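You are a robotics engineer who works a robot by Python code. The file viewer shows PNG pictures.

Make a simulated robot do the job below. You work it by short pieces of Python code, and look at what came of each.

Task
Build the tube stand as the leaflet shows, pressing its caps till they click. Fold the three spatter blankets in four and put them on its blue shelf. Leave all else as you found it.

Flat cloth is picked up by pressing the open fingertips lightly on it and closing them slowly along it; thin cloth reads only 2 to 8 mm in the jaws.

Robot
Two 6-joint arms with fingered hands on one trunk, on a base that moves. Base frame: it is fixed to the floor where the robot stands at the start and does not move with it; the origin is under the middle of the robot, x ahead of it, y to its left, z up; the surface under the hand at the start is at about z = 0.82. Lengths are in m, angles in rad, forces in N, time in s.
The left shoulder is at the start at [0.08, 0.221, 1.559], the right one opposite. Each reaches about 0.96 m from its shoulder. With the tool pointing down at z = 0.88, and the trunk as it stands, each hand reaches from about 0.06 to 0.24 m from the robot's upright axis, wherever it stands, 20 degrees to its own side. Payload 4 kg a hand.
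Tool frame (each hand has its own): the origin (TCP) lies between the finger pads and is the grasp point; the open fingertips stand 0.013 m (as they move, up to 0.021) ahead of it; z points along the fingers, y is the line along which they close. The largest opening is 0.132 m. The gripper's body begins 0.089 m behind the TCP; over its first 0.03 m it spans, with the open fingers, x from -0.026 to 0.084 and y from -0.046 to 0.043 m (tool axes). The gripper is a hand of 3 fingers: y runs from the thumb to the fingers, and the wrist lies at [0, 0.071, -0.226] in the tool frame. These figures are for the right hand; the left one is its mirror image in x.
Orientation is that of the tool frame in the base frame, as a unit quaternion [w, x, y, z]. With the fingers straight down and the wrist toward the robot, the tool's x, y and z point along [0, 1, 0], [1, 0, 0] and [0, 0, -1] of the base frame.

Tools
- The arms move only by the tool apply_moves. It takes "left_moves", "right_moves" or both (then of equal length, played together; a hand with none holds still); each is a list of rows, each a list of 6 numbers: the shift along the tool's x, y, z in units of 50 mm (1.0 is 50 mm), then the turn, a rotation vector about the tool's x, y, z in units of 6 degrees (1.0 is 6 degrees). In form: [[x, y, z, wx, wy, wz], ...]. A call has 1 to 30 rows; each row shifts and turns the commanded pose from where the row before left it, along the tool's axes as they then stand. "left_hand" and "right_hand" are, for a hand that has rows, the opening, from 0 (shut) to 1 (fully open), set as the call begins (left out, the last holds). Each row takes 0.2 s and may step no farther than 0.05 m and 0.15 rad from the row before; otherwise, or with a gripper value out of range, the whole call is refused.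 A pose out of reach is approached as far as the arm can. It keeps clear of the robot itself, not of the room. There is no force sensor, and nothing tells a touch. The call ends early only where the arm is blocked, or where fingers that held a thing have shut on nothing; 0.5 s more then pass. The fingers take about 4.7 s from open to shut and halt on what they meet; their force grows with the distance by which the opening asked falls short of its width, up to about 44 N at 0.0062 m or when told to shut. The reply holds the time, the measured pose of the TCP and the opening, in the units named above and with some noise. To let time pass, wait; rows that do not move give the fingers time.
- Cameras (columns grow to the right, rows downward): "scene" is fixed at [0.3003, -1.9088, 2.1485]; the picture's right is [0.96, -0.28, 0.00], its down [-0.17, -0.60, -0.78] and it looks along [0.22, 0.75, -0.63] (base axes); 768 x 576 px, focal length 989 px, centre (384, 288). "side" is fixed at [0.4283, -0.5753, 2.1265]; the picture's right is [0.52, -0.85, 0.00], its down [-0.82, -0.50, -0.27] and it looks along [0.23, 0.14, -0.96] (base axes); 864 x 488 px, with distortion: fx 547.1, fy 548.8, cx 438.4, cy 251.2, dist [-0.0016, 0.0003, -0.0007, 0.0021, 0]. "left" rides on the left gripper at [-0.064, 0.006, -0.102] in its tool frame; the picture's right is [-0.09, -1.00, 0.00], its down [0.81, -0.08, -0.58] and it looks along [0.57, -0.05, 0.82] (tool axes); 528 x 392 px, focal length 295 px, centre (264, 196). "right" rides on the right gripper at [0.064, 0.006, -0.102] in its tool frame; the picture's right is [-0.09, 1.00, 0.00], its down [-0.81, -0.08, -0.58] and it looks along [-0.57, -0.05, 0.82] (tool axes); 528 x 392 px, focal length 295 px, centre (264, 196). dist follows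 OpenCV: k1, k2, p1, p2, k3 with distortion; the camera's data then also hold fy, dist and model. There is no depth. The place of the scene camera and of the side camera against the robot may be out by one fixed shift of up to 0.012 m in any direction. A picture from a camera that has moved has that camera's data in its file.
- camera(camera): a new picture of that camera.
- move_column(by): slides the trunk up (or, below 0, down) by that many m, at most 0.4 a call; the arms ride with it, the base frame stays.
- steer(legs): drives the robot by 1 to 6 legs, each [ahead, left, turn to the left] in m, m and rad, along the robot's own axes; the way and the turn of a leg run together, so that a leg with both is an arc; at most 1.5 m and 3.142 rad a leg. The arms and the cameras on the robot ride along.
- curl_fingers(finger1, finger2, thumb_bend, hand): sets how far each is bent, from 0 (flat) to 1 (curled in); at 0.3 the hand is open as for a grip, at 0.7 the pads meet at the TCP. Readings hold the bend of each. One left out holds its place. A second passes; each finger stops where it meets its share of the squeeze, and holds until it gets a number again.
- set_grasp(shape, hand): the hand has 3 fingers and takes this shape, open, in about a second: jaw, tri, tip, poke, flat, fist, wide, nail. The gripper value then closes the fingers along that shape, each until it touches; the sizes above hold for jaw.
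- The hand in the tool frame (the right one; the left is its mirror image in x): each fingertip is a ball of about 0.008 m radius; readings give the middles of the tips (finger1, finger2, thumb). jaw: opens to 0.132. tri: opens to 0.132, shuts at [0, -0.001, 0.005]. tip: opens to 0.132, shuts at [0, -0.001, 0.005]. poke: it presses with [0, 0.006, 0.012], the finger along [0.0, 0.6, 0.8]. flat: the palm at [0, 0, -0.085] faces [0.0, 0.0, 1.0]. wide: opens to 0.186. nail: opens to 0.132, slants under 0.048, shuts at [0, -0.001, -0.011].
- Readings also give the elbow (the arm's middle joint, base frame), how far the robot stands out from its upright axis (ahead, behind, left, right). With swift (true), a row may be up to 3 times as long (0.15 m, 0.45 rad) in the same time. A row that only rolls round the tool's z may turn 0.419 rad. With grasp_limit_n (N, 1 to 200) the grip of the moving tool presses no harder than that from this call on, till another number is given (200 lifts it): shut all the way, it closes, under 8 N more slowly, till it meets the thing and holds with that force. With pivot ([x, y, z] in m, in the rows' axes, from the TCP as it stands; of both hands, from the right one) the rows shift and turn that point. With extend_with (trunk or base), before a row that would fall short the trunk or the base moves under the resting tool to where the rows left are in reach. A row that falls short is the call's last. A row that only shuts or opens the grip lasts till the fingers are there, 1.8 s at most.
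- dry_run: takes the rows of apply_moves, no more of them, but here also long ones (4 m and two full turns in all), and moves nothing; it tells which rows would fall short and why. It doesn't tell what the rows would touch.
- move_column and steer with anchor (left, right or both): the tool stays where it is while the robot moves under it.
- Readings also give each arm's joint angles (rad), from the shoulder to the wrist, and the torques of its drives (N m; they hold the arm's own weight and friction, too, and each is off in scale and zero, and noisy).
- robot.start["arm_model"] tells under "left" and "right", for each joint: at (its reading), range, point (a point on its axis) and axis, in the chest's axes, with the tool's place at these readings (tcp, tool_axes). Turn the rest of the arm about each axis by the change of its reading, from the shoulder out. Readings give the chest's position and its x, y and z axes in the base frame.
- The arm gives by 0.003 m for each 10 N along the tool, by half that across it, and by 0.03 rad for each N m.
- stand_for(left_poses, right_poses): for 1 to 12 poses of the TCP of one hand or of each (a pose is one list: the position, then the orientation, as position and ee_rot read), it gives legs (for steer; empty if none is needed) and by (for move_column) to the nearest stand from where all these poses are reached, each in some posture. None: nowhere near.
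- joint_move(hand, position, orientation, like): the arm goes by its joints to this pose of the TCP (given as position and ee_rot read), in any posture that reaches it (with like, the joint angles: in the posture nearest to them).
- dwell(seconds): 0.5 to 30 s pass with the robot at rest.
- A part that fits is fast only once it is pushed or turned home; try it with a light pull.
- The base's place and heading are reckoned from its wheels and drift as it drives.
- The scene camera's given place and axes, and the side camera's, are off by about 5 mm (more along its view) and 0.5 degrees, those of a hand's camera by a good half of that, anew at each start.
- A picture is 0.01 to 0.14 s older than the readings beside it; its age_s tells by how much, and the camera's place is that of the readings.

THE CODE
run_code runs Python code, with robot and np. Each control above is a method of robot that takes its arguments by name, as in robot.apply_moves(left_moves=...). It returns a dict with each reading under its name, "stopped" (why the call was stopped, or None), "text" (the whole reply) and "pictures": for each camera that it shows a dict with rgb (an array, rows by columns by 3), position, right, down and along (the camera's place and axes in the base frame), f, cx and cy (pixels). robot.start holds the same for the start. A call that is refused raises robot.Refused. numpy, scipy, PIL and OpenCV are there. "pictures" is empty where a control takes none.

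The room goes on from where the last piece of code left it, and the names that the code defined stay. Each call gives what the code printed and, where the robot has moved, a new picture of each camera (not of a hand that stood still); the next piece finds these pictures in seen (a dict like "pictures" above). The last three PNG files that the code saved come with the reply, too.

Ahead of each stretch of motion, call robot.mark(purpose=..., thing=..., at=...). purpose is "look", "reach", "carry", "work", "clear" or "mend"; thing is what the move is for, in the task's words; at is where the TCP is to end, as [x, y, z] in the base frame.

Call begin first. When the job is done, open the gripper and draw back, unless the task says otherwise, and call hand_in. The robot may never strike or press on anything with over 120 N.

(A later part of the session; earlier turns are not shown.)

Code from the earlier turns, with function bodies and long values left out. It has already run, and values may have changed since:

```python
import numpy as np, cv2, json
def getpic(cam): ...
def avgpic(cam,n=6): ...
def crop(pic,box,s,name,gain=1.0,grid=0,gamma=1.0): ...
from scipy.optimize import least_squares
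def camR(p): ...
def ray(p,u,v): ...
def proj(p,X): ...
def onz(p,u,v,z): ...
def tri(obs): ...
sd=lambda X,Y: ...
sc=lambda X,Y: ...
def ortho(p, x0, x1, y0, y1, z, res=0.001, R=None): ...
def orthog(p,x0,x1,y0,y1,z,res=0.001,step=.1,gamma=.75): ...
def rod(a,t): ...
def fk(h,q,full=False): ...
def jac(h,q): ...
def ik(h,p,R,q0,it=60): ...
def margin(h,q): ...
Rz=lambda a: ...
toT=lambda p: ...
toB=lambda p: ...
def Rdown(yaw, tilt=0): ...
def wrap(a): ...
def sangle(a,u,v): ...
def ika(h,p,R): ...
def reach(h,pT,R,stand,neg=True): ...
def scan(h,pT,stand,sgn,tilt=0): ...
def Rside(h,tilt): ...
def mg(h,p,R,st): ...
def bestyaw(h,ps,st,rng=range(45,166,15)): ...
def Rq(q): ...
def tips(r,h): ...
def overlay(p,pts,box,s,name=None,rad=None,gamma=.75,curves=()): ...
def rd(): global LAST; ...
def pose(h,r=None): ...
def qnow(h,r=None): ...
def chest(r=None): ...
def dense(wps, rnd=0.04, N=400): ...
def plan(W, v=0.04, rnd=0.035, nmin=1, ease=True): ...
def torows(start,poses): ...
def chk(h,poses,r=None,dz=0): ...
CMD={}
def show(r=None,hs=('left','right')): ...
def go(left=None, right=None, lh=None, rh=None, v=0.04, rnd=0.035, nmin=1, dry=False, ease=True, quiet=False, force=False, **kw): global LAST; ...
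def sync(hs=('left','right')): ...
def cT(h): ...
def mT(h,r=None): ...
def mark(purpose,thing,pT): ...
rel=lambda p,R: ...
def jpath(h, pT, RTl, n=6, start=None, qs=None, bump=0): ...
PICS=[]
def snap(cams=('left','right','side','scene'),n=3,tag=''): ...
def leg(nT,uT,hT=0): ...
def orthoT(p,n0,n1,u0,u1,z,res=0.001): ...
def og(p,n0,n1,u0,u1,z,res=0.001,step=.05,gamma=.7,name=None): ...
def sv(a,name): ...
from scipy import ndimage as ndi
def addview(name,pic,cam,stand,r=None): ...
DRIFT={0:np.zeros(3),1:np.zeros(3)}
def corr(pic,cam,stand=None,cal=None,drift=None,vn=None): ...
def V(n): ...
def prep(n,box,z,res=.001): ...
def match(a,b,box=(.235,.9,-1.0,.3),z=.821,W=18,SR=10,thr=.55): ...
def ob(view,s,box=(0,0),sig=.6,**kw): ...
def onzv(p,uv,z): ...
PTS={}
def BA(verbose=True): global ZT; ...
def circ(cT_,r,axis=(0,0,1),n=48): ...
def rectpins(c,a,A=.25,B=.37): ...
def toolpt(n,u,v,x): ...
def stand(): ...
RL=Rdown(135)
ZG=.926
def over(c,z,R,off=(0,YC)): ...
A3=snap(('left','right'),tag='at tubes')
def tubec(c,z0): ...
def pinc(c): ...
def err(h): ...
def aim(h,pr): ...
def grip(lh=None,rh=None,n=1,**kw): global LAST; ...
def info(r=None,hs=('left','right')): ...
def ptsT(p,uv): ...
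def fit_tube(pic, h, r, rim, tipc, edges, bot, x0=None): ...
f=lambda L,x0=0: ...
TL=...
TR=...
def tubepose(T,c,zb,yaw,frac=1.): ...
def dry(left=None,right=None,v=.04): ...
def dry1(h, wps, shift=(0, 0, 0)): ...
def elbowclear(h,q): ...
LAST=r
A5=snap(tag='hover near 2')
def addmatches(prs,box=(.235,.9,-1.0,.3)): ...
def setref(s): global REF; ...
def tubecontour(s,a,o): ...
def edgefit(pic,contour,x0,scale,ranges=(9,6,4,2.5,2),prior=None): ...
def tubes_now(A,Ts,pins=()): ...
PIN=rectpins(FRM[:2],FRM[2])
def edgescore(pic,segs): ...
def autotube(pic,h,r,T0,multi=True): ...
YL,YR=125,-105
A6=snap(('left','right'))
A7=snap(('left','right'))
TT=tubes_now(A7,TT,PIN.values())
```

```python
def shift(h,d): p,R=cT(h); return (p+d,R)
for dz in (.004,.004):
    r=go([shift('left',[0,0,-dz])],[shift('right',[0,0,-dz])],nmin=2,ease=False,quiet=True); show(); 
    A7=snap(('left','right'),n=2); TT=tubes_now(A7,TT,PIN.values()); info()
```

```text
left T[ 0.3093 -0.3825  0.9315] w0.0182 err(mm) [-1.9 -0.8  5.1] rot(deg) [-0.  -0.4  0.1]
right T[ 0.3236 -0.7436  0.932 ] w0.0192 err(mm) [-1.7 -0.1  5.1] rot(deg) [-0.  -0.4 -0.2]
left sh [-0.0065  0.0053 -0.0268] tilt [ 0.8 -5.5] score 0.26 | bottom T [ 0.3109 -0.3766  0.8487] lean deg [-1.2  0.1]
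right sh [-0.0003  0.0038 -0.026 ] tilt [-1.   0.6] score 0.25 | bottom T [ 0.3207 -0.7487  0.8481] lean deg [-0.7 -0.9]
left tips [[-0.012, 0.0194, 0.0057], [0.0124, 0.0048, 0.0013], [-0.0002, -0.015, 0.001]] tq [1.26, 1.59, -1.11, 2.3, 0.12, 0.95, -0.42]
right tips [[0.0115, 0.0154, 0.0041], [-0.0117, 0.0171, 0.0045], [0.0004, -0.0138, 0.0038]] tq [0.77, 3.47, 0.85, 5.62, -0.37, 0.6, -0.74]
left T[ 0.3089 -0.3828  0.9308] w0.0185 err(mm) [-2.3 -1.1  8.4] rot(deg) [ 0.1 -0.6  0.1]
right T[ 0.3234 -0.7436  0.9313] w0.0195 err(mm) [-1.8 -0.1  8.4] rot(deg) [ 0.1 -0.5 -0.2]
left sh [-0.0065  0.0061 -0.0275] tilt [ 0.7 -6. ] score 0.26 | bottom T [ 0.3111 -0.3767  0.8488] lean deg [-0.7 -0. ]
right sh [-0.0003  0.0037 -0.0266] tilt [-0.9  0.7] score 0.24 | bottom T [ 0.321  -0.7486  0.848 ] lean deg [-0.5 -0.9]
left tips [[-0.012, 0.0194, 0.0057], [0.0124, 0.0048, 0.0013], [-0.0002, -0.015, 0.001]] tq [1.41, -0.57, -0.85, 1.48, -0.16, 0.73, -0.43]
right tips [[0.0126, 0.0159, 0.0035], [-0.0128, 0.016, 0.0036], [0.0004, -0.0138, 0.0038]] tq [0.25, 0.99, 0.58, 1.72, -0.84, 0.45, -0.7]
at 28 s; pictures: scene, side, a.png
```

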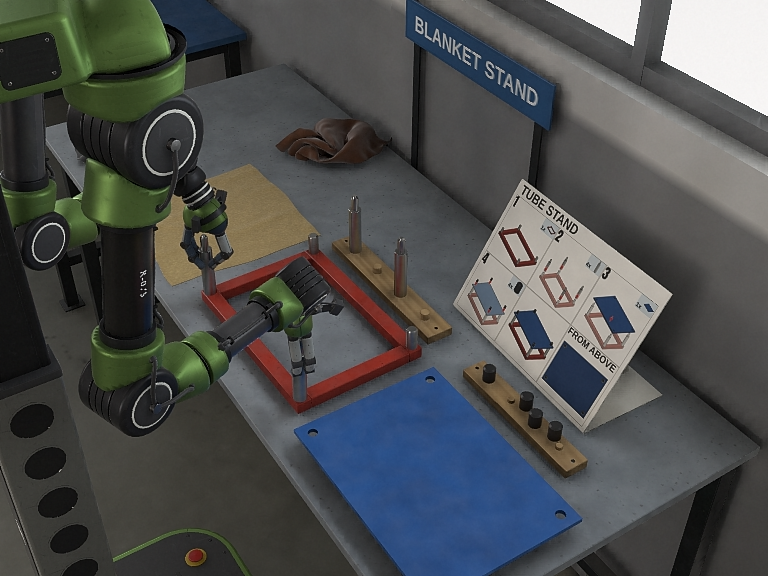

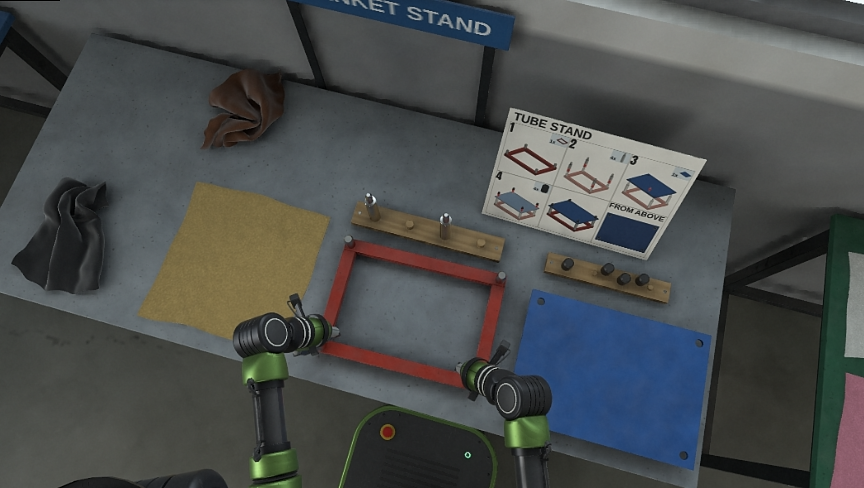

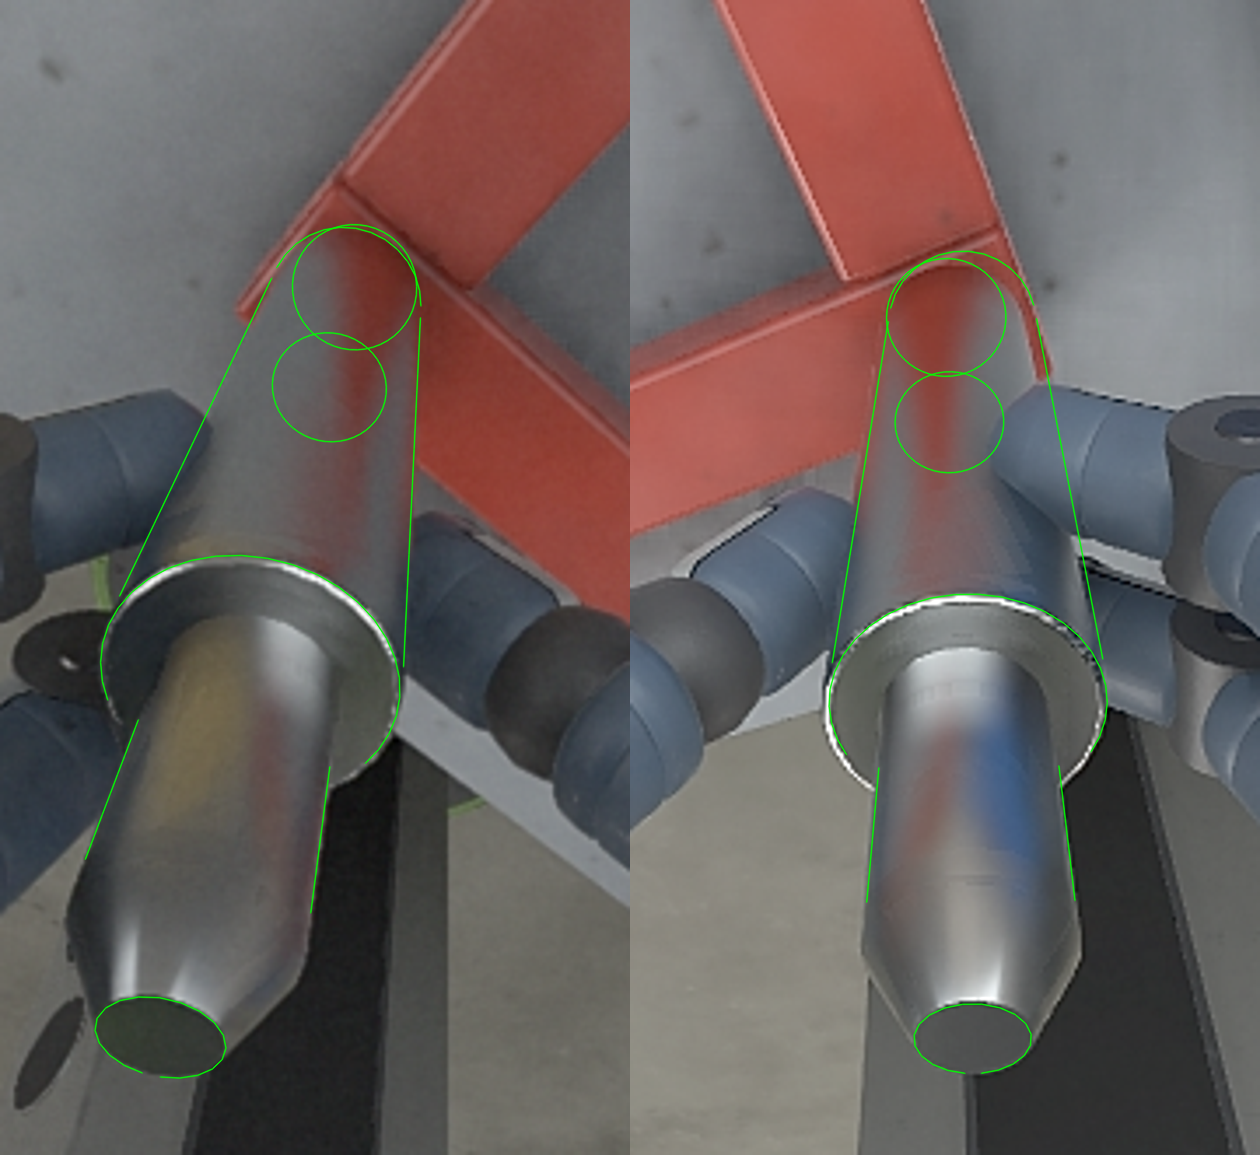

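```python
c6=corr(A6['left'],'left'); c7=corr(A7['left'],'left'); g=lambda X,Y,s=3.5,b=(174,20):(b[0]+X/s,b[1]+Y/s)
print(toT(tri([(V('L5'),*g(299,16)),(c6,*g(368,134)),(c7,*g(342,180)),(V('L4'),*g(167,226,4,(164,20))),(V('R1'),981/2.5,283/2.5),(V('R0'),64/2.5,438/2.5)])[0]))
print(toT(tri([(V('L5'),*g(384,117)),(c6,*g(470,224)),(c7,*g(470,288)),(V('L4'),*g(268,322,4,(164,20))),(V('R1'),1033/2.5,243/2.5)])[0]))
print(toT(tri([(V('R0'),765/2.5,243/2.5),(V('L2'),454/2.5,128/2.5)])[0]))
S7=avgpic('scene',4); sc7=corr(S7,'scene')
cv=tubec(PIN['NL'],.848)+tubec(PIN['NR'],.848)
sv(np.hstack([overlay(sc7,[],(180,215,240,315),10,curves=[]),overlay(sc7,[],(270,320,330,420),10,curves=[])]),'a.png')
```

```text
[ 0.3272 -0.3623  0.8455]
[ 0.3293 -0.3906  0.8466]
[ 0.5494 -0.3858  0.8475]
at 28 s; pictures: a.png
```

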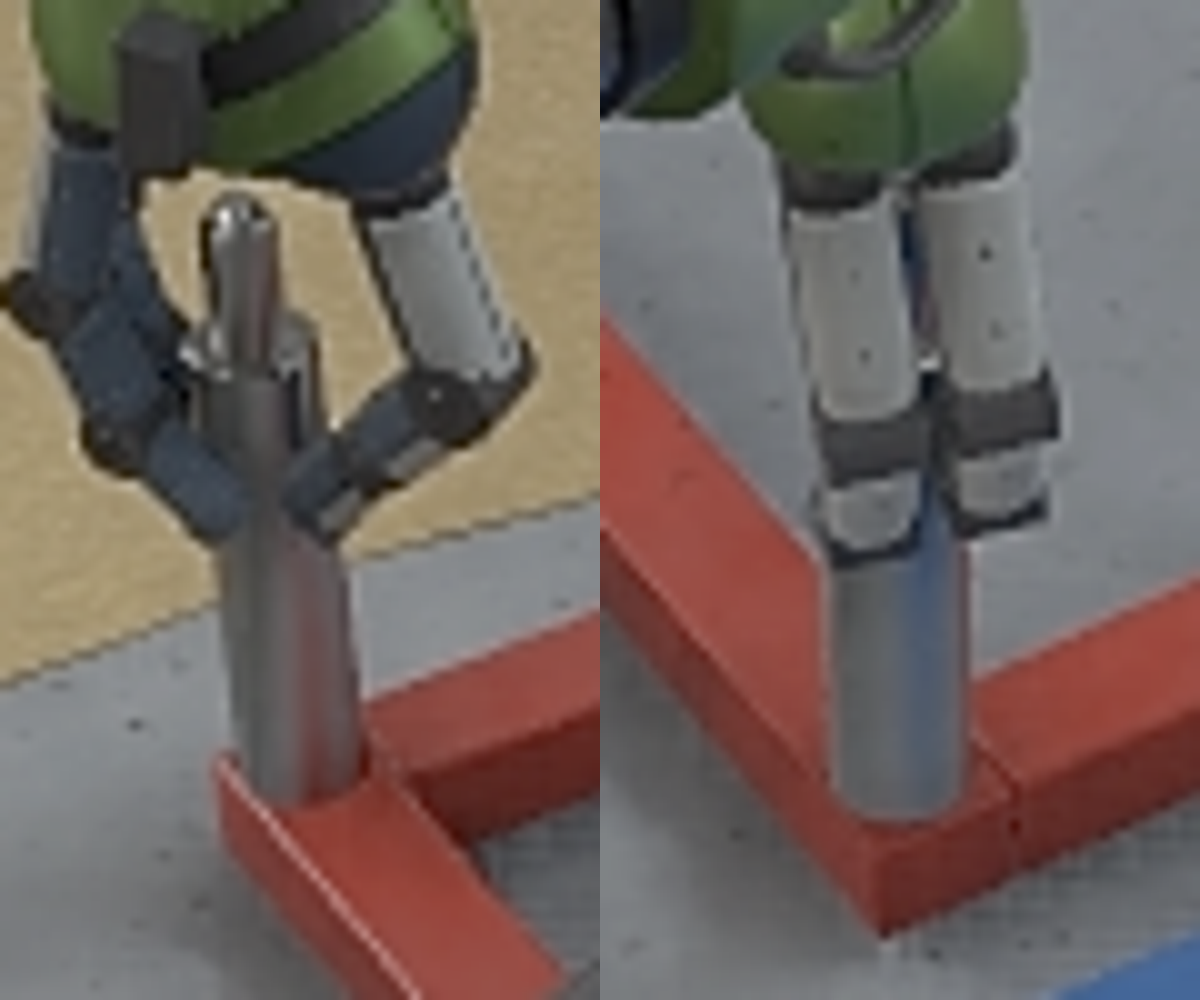

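```python
r=go([shift('left',[0,0,.0135])],[shift('right',[0,0,.0135])],nmin=4,ease=False,quiet=True); show()
A8=snap(('left','right','scene'),n=3); TT=tubes_now(A8,TT,PIN.values()); info()
sc8=corr(A8['scene'],'scene')
sv(np.hstack([overlay(s_,[],b_,10) for b_ in((190,265,230,315),(280,370,320,420)) for s_ in (sc7,sc8)]),'a.png')
```

```text
left T[ 0.3095 -0.3822  0.9358] w0.0179 err(mm) [-1.7 -0.6 -0.1] rot(deg) [-0.2 -0.1 -0. ]
right T[ 0.3238 -0.7438  0.9351] w0.0196 err(mm) [-1.5 -0.3 -1.3] rot(deg) [-0.2 -0.2 -0.2]
left sh [-0.0065  0.0057 -0.0264] tilt [ 0.9 -5.7] score 0.25 | bottom T [ 0.3106 -0.3766  0.8526] lean deg [-1.4 -0.2]
right sh [-0.0006  0.006  -0.0258] tilt [-0.5 -1. ] score 0.24 | bottom T [ 0.3215 -0.7485  0.851 ] lean deg [0.  0.3]
left tips [[-0.012, 0.0194, 0.0057], [0.0123, 0.0053, 0.0032], [-0.0002, -0.015, 0.001]] tq [1.36, 3.41, -1.13, 6.23, 0.37, 0.54, -0.31]
right tips [[0.0125, 0.017, 0.0037], [-0.0121, 0.0179, 0.0045], [0.0002, -0.0128, 0.0019]] tq [1.01, 8.28, 0.54, 10.05, 0.45, 0.81, -0.69]
at 29 s; pictures: scene, right, left, side, a.png
```

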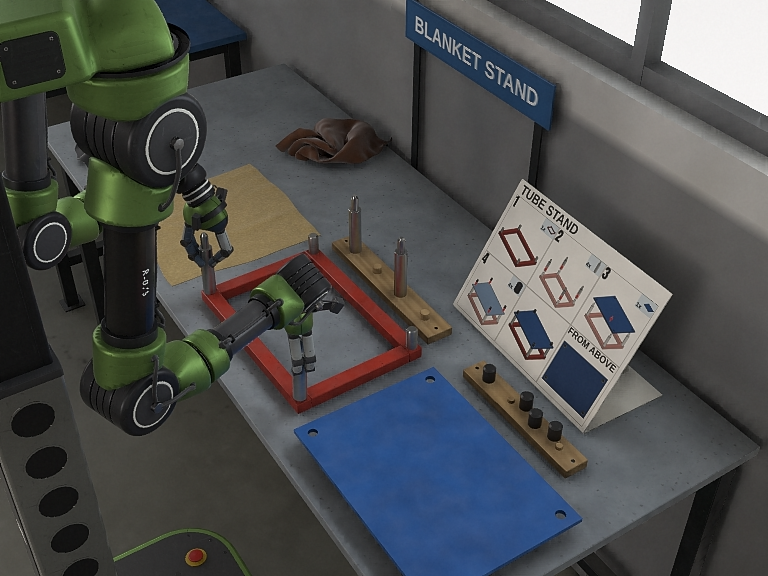

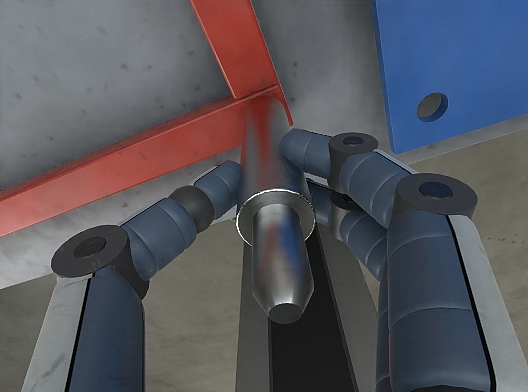

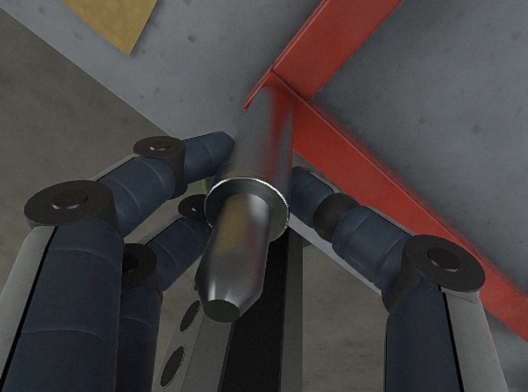

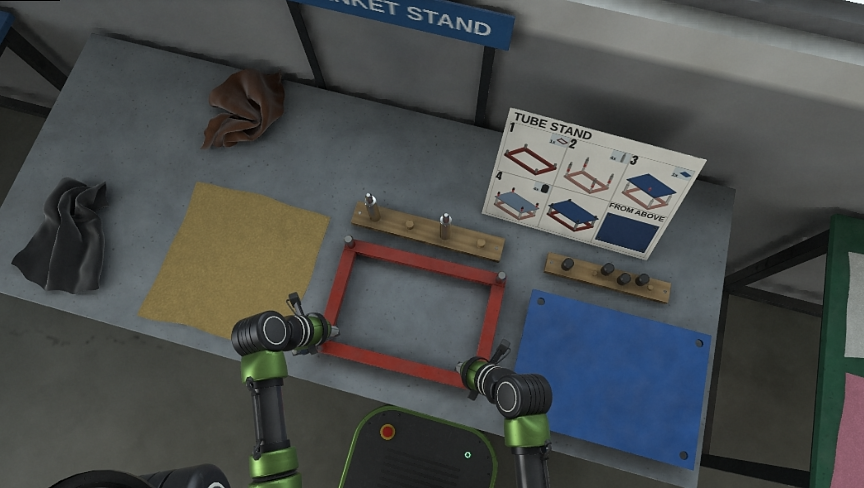

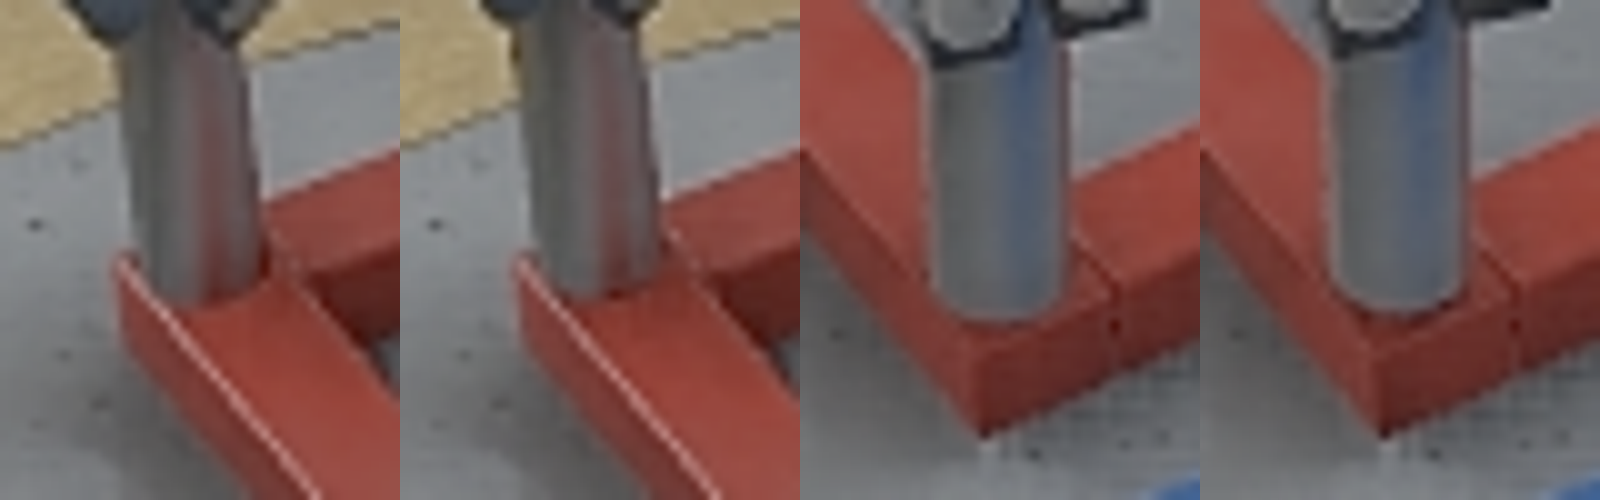

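```python
mark('clear','tubes',(*PIN['NL'],1.03))
r=go([shift('left',[0,0,-.005])],[shift('right',[0,0,-.005])],nmin=1,ease=False,quiet=True); show()
r=grip(.45,.45)
A9=snap(('left','right'),n=2)
for cz in (1.53,1.50,1.47):
    st=list(stand()); st[3]=cz; print(cz)
    for nm,p in dict(t1=(.65,-.405,.926),t1u=(.65,-.405,1.02),FLu=(.562,-.37,1.02)).items(): print('%5s'%nm,scan('left',p,st,1))
    for nm,p in dict(t3=(.65,-.585,.926),t3u=(.65,-.585,1.02),FRu=(.57,-.74,1.02)).items(): print('%5s'%nm,scan('right',p,st,-1))
```

```text
left T[ 0.3093 -0.382   0.933 ] w0.0179 err(mm) [-1.8 -0.3  2.1] rot(deg) [-0.2 -0.3  0.1]
right T[ 0.3238 -0.7436  0.9335] w0.0198 err(mm) [-1.4 -0.1  2.1] rot(deg) [-0.2 -0.2 -0.2]
left T[ 0.311  -0.3815  0.9315] w0.0590 err(mm) [-0.1  0.1  0.6] rot(deg) [-0.1 -0.2  0.1]
right T[ 0.3254 -0.7436  0.9313] w0.0599 err(mm) [ 0.1 -0.1 -0.1] rot(deg) [-0.  -0.4 -0.2]
1.53
   t1    .   .   .   .   .   .  52  61  74  88  69  35   .
  t1u    .   .   .   .   3  12  24  37  51  64  55  26   .
  FLu    .   .   .   .   .   .   6  20  35  49  60  33   4
   t3    .   .   .   .   .   .   .   .  44  40   .  25  50
  t3u    .   .   .   .   .  49  70  81  58  26   .  15  48
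  FRu    .   .   .   .   5  19  34  48  61  42  13   .  19
1.5
   t1    .   .   .   .   .  32  41  53  66  80  64  32   .
  t1u    .   .   .   .   .   5  18  31  44  57  52  24   .
  FLu    .   .   .   .   .   .   0  14  29  43  55  31   3
   t3    .   .   .   .   .   .   .  52  67  33   .  20  58
  t3u    .   .   .   .  36  51  62  73  54  23   .  13  44
  FRu    .   .   .   .   .  13  28  41  54  39  11   .  17
1.47
   t1    .   .   .  17  15  22  32  45  59  72  60  29   .
  t1u    .   .   .   .   .   .  12  25  38  51  48  22   .
  FLu    .   .   .   .   .   .   .   9  23  36  48  28   2
   t3    .   .   .   .   .   .  52  70  64  29   .  17  53
  t3u    .   .   .   .  35  44  55  66  51  21   .  11  41
  FRu    .   .   .   .   .   7  22  35  47  36  10   .  16
at 33 s; pictures: scene, right, left, side
```

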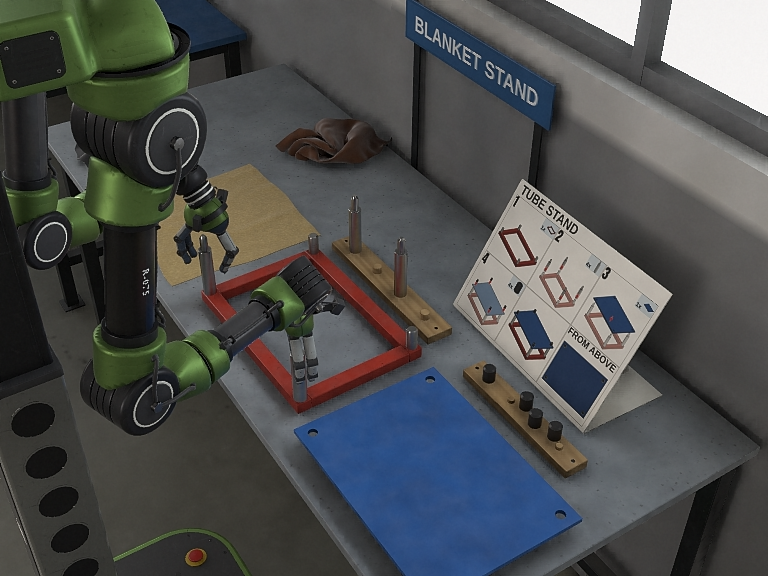

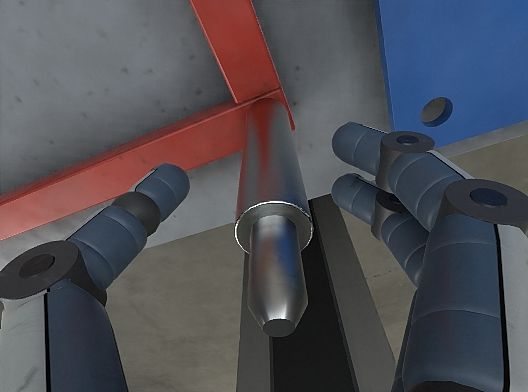

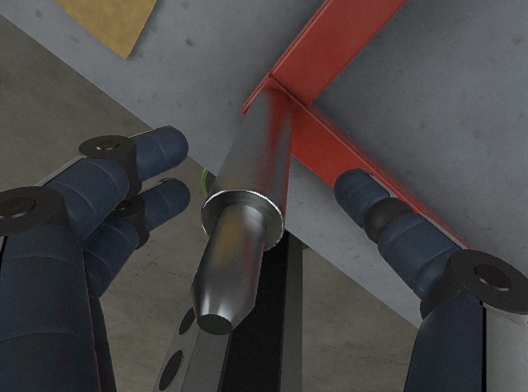

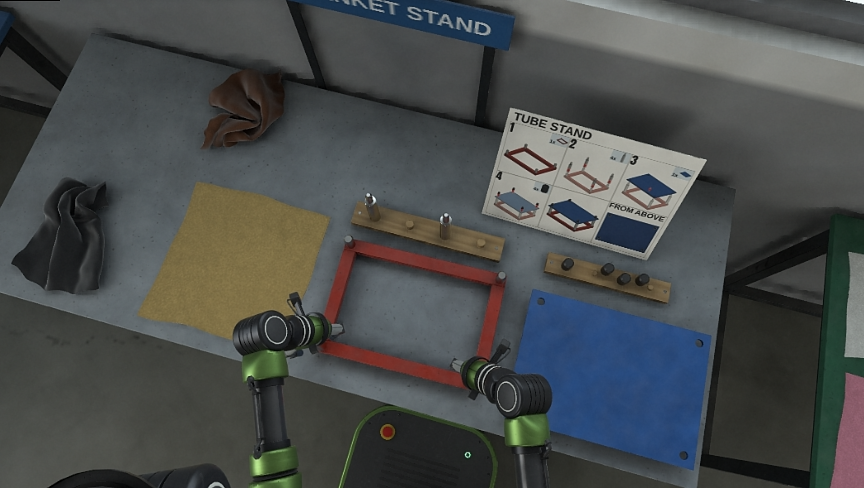

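```python
def column(by,**kw):
    global LAST
    z0=chest()[0][2]; r=robot.move_column(by=by,**kw); LAST=r
    if not kw.get('anchor'):
        for h in CMD: CMD[h]=(CMD[h][0]+[0,0,chest()[0][2]-z0],CMD[h][1])
    show(); print('chest',chest()[0][2]); return r
TUB={1:(.6500,-.4056),3:(.6495,-.5850)}
RR=Rdown(-115)
pl,Rl=cT('left'); pr,Rr=cT('right')
mark('reach','tubes',(*TUB[1],ZG))
r=go([(pl+[0,0,.095],Rl),over(TUB[1],1.03,RL),over(TUB[1],.986,RL)],[(pr+[0,0,.095],Rr),over(TUB[3],1.03,RR),over(TUB[3],.986,RR)],v=.04,rnd=.025)
A10=snap(('left','right'))
column(-.06)
A11=snap(('left','right','side','scene'))
T0=(np.array([0,.0013,-.0255]),np.array([0,0,1.]))
TT=tubes_now(A11,dict(left=T0,right=T0))
```

```text
left rows 14 margin 0.3 jump 0.15 q [ 0.17  0.48  1.1   0.6  -1.2   2.08]
right rows 14 margin 0.43 jump 0.24 q [-0.41  0.74  0.64  0.57 -0.91  2.17]
left T[ 0.6509 -0.4066  0.9871] w0.0590 err(mm) [ 0.  -0.1  1.1] rot(deg) [-0.   0.1  0.1]
right T[ 0.6503 -0.5841  0.9872] w0.0598 err(mm) [ 0.3 -0.3  1.2] rot(deg) [ 0.  -0.3  0.2]
left T[ 0.6503 -0.407   0.9278] w0.0590 err(mm) [-0.6 -0.5  2. ] rot(deg) [-0.   0.1  0.1]
right T[ 0.6499 -0.5842  0.9278] w0.0598 err(mm) [-0.2 -0.4  2. ] rot(deg) [ 0.  -0.3  0.2]
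chest 1.499
left sh [ 0.0019  0.0031 -0.0223] tilt [-0.1 -0. ] score 0.23 | bottom T [ 0.6468 -0.4061  0.8401] lean deg [-0.  0.]
right sh [-0.0033  0.0023 -0.022 ] tilt [0.  0.2] score 0.25 | bottom T [ 0.6462 -0.5853  0.8398] lean deg [ 0.2 -0.2]
at 38 s; pictures: scene, right, left, side, a.png
```

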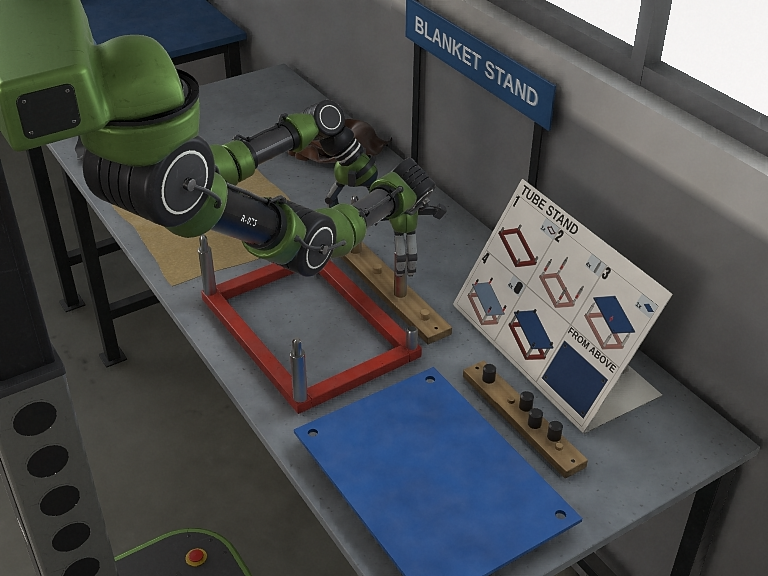

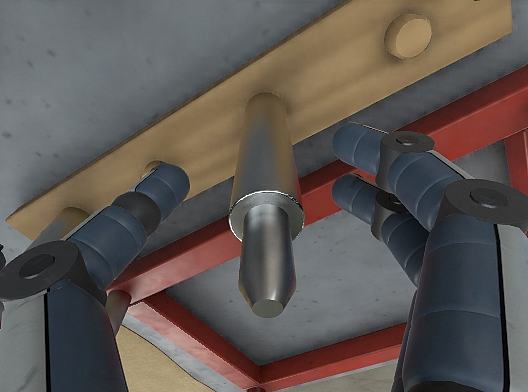

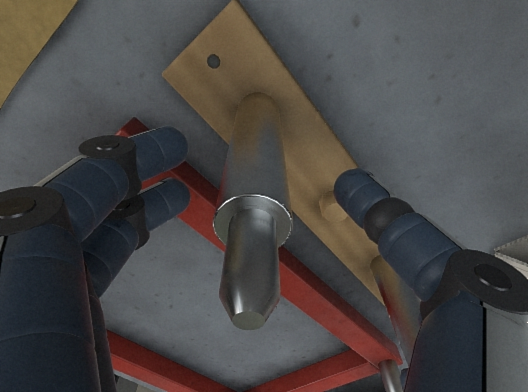

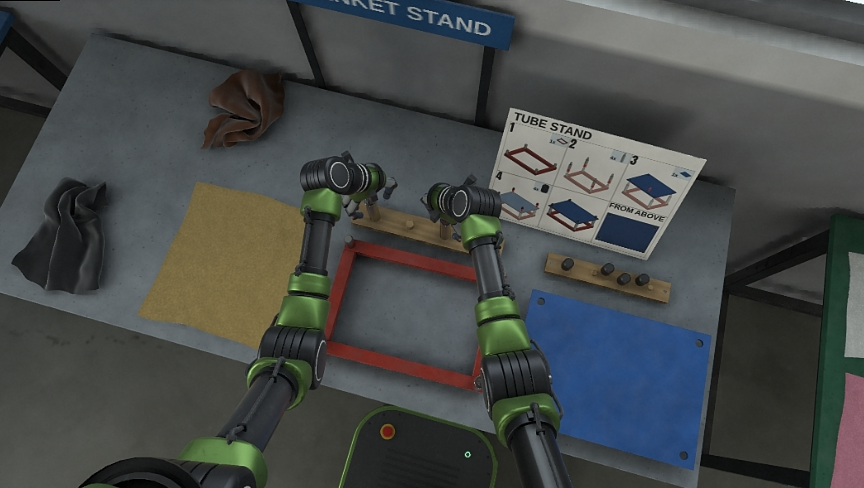

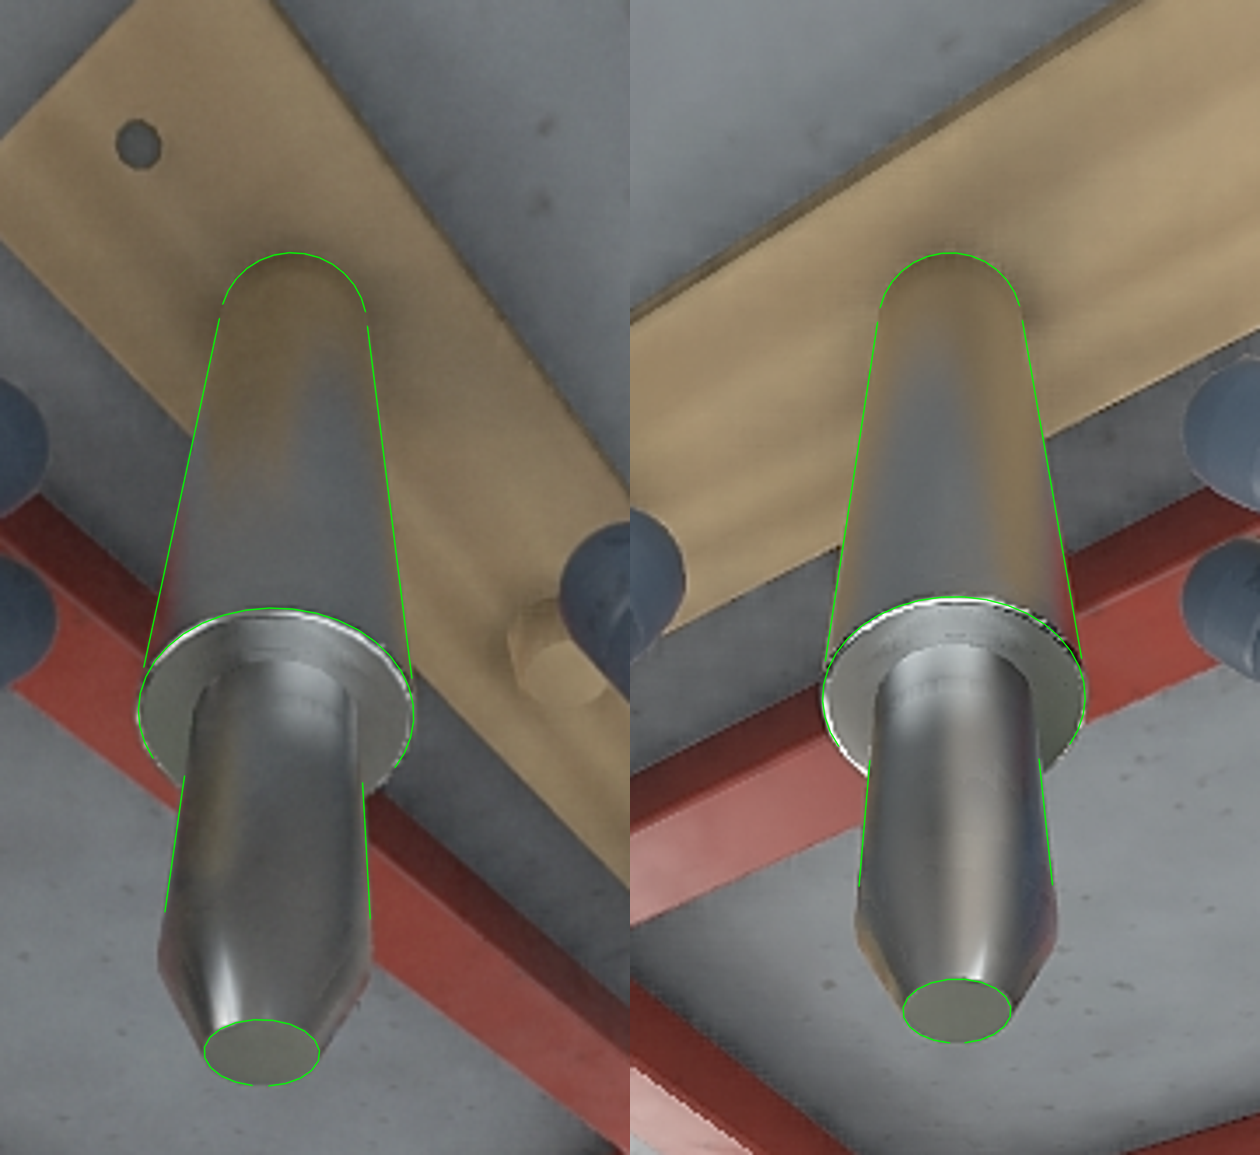

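```python
for h in('left','right'): autotube(A3[h],h,A3['r'],T0)
for h in('left','right'): autotube(A9[h],h,A9['r'],TL if h=='left' else TR)
for h in('left','right'): autotube(A10[h],h,A10['r'],(T0[0]+[0,0,.06],T0[1]))
print([ (a['tag'],a['r']['robot x, y, heading']) for a in PICS])
DRIFT[3]=np.zeros(3)
for nm,A in (('6',A6),('9',A9),('10',A10),('11',A11)):
    addview('L'+nm,A['left'],'left',3,A['r']); addview('R'+nm,A['right'],'right',3,A['r'])
addmatches([(c+nm,'D0') for nm in('6','9','10','11') for c in 'LR']+[('L10','L11'),('R10','R11'),('L10','R0'),('R10','R0')])
```

```text
left sh [ 0.0005  0.0031 -0.0248] tilt [-0.1  0.1] score 0.23 | bottom T [ 0.6468 -0.4959  0.8405] lean deg [-0.  0.]
right sh [-0.0015  0.0022 -0.0244] tilt [ 0.2 -0.1] score 0.25 | bottom T [ 0.6462 -0.6753  0.8399] lean deg [ 0.2 -0.1]
left sh [-0.0028  0.0064 -0.0266] tilt [-0.2 -6.2] score 0.28 | bottom T [ 0.3111 -0.3769  0.8486] lean deg [-0.2  0.1]
right sh [-0.0045  0.0046 -0.027 ] tilt [-0.6 -0.4] score 0.28 | bottom T [ 0.3196 -0.7467  0.8483] lean deg [-0. -0.]
left sh [0.0019 0.0033 0.0364] tilt [-0.1 -0. ] score 0.20 | bottom T [ 0.6472 -0.4057  0.8407] lean deg [0. 0.]
right sh [-0.0029  0.0026  0.0367] tilt [-0.3  0.1] score 0.20 | bottom T [ 0.6466 -0.5852  0.8405] lean deg [-0.1  0. ]
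[('ready0', [0.0012, 0.0002, 0.001]), ('readyA', [0.2293, -0.6294, 0.287]), ('at tubes', [0.2294, -0.6296, 0.287]), ('hover near', [0.2294, -0.6297, 0.287]), ('hover near 2', [0.1693, -0.6492, 0.284]), ('', [0.1696, -0.6491, 0.284]), ('', [0.1695, -0.6491, 0.284]), ('', [0.1696, -0.6491, 0.284]), ('', [0.1696, -0.6491, 0.284]), ('', [0.1696, -0.649, 0.284]), ('', [0.1696, -0.649, 0.284]), ('', [0.1696, -0.6491, 0.284]), ('', [0.1696, -0.6491, 0.284])]
L6 D0 26 26 [2.76 0.87] [0.23 0.32]
R6 D0 16 16 [2.52 0.45] [0.16 0.13]
L9 D0 16 16 [2.46 0.91] [0.26 0.32]
R9 D0 10 10 [2.66 0.38] [0.15 0.13]
L10 D0 106 106 [2.76 0.79] [0.53 0.35]
R10 D0 78 78 [ 2.46 -0.  ] [0.23 0.2 ]
L11 D0 83 83 [2.66 0.63] [0.27 0.25]
R11 D0 44 44 [2.72 0.26] [0.2  0.21]
L10 L11 70 70 [0.08 0.07] [0.4  0.27]
R10 R11 47 47 [-0.2  -0.17] [0.13 0.15]
L10 R0 80 80 [2.83 0.93] [0.18 0.29]
R10 R0 64 64 [2.46 0.04] [0.13 0.1 ]
at 38 s; pictures: none, as the robot has not moved
```

```python
setref(3); BA(False)
s=least_squares(lambda x:np.concatenate([(rectpins(x[:2],x[2])[k]-toT(PTS['pin'+k])[:2])*w for k,w in (('FL',3),('FR',2),('NL',2),('NR',1))]),[.44,-.56,0]); FRM=s.x; PIN=rectpins(FRM[:2],FRM[2]); print(FRM,PIN)
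def sweep(a,b,box,zs,res=.0005):
    out=[]
    for z in zs:
        f=lambda n:(lambda g:ndi.gaussian_filter(g,1.5)-ndi.gaussian_filter(g,7))(np.log(orthoT(V(n),*box,z,res).astype(float).mean(2)+5))[6:-6,6:-6].ravel()
        out.append(np.corrcoef(f(a),f(b))[0,1])
    k=int(np.argmax(out)); return round(zs[k],4),round(out[k],2)
zs=np.arange(.836,.856,.0004)
for a,b in [('R0','L4'),('R0','L2'),('R0','L6'),('R0','R1'),('R0','L10'),('L2','L4'),('L10','L4')]: print('frame left bar',a,b,sweep(a,b,(.40,.50,-.3845,-.362),zs),sweep(a,b,(.34,.42,-.386,-.364),zs))
for a,b in [('R2','R4'),('R2','R6'),('R2','R9'),('R4','R9')]: print('frame right bar',a,b,sweep(a,b,(.345,.40,-.756,-.734),zs))
for a,b in [('R3','R11'),('L3','L11'),('L2','L3'),('R2','R3'),('R0','L11')]: print('rack',a,b,sweep(a,b,(.625,.67,-.73,-.69) if a[0]=='R' and a!='R0' else (.625,.67,-.475,-.43),zs))
sv(np.hstack([og(V(n),.28,.6,-.42,-.33,.8475,.0004,gamma=.8) for n in('R0','R1','L2','L4','L6','L9','L10')]),'a.png')
```

```text
ZT 0.821523469034933 cost 96.27153796679188
left [ 0.1 -1.7  2.8] [ 0.22  0.13 -0.1 ]
right [ 0.7 -0.5 -1.2] [-0.2   0.03  0.12]
scene [-3.4  6.3  1.1] [ 0.04  0.25 -0.03]
side [0.4 3.7 0.8] [0.23 0.14 0.18]
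{0: array([ 0.0019,  0.0016, -0.0068]), 1: array([ 0.    , -0.0003,  0.0007]), 2: array([-0.0023, -0.0012, -0.    ]), 3: array([0., 0., 0.])}
[ 0.4409 -0.5587  0.0241] {'FL': array([ 0.5614, -0.3707]), 'FR': array([ 0.5703, -0.7406]), 'NL': array([ 0.3115, -0.3768]), 'NR': array([ 0.3204, -0.7466])}
frame left bar R0 L4 (np.float64(0.8536), np.float64(0.12)) (np.float64(0.8488), np.float64(-0.0))
frame left bar R0 L2 (np.float64(0.8496), np.float64(0.79)) (np.float64(0.8424), np.float64(0.41))
numpy/lib/_function_base_impl.py:3065: RuntimeWarning: invalid value encountered in divide
  c /= stddev[:, None]
numpy/lib/_function_base_impl.py:3066: RuntimeWarning: invalid value encountered in divide
  c /= stddev[None, :]
frame left bar R0 L6 (np.float64(0.836), np.float64(nan)) (np.float64(0.852), np.float64(0.08))
frame left bar R0 R1 (np.float64(0.8504), np.float64(0.04)) (np.float64(0.8552), np.float64(0.14))
frame left bar R0 L10 (np.float64(0.8484), np.float64(0.1)) (np.float64(0.836), np.float64(0.05))
frame left bar L2 L4 (np.float64(0.856), np.float64(0.14)) (np.float64(0.8476), np.float64(0.0))
frame left bar L10 L4 (np.float64(0.8544), np.float64(0.05)) (np.float64(0.836), np.float64(0.11))
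frame right bar R2 R4 (np.float64(0.85), np.float64(0.77))
frame right bar R2 R6 (np.float64(0.8388), np.float64(0.24))
frame right bar R2 R9 (np.float64(0.8424), np.float64(0.25))
frame right bar R4 R9 (np.float64(0.836), np.float64(0.07))
rack R3 R11 (np.float64(0.8408), np.float64(0.26))
rack L3 L11 (np.float64(0.8412), np.float64(0.1))
rack L2 L3 (np.float64(0.842), np.float64(0.17))
rack R2 R3 (np.float64(0.8416), np.float64(0.89))
rack R0 L11 (np.float64(0.844), np.float64(0.03))
at 38 s; pictures: a.png
```

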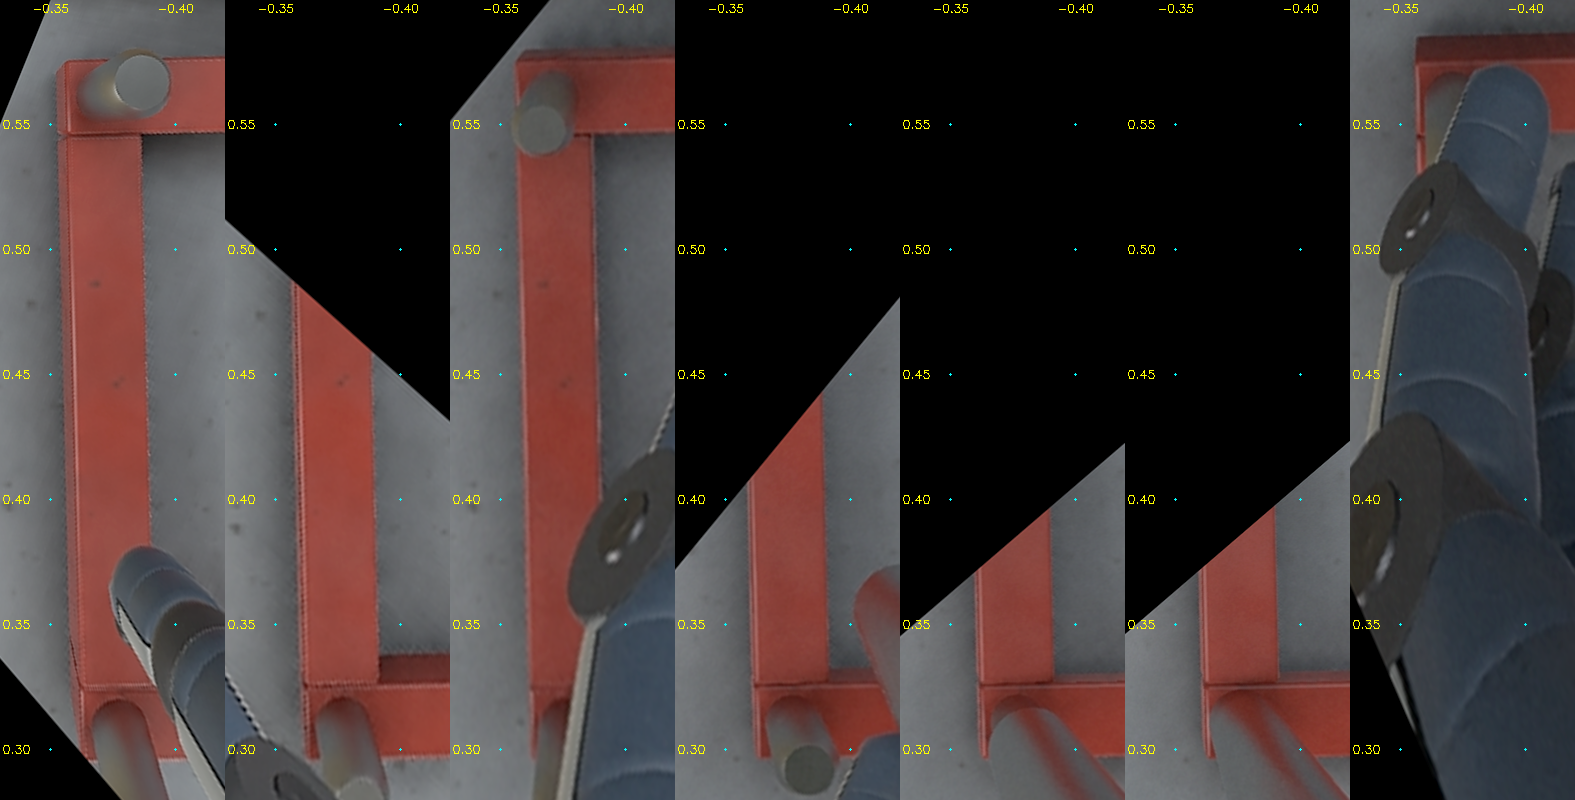

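```python
TUB={1:(.6468,-.4061),3:(.6462,-.5853)}
r=go([aim('left',over(TUB[1],ZG,RL))],[aim('right',over(TUB[3],ZG,RR))],lh=.14,rh=.14,nmin=4,ease=False); info()
A12=snap(('left','right'),n=2); TT=tubes_now(A12,dict(left=T0,right=T0))
```

```text
left rows 4 margin 0.8 jump 0.04 q [ 0.17  0.46  1.13  0.59 -1.21  2.08]
right rows 4 margin 0.65 jump 0.07 q [-0.41  0.71  0.7   0.56 -0.93  2.19]
left T[ 0.6481 -0.4072  0.9262] w0.0224 err(mm) [-0.3 -0.6  2.2] rot(deg) [0.  0.  0.1]
right T[ 0.6467 -0.5839  0.9271] w0.0215 err(mm) [-0.2 -0.1  3.1] rot(deg) [-0.  -0.4  0.2]
left tips [[-0.012, 0.0168, 0.0047], [0.0121, 0.0172, 0.005], [0.0, -0.0159, 0.0025]] tq [1.13, 11.68, -0.84, 3.93, 0.39, 0.12, 0.0]
right tips [[0.0119, 0.0164, 0.0037], [-0.0115, 0.018, 0.004], [0.0002, -0.0152, 0.0023]] tq [0.42, 24.02, 0.74, 6.24, 0.31, -0.11, -0.17]
left sh [ 0.0035  0.003  -0.0244] tilt [-1.9 -1.1] score 0.23 | bottom T [ 0.6474 -0.4064  0.8407] lean deg [2.1 0.6]
right sh [-0.0021  0.0046 -0.0235] tilt [ 0.7 -1.9] score 0.24 | bottom T [ 0.6462 -0.5843  0.8406] lean deg [1.8 1.5]
at 41 s; pictures: scene, right, left, side, a.png
```

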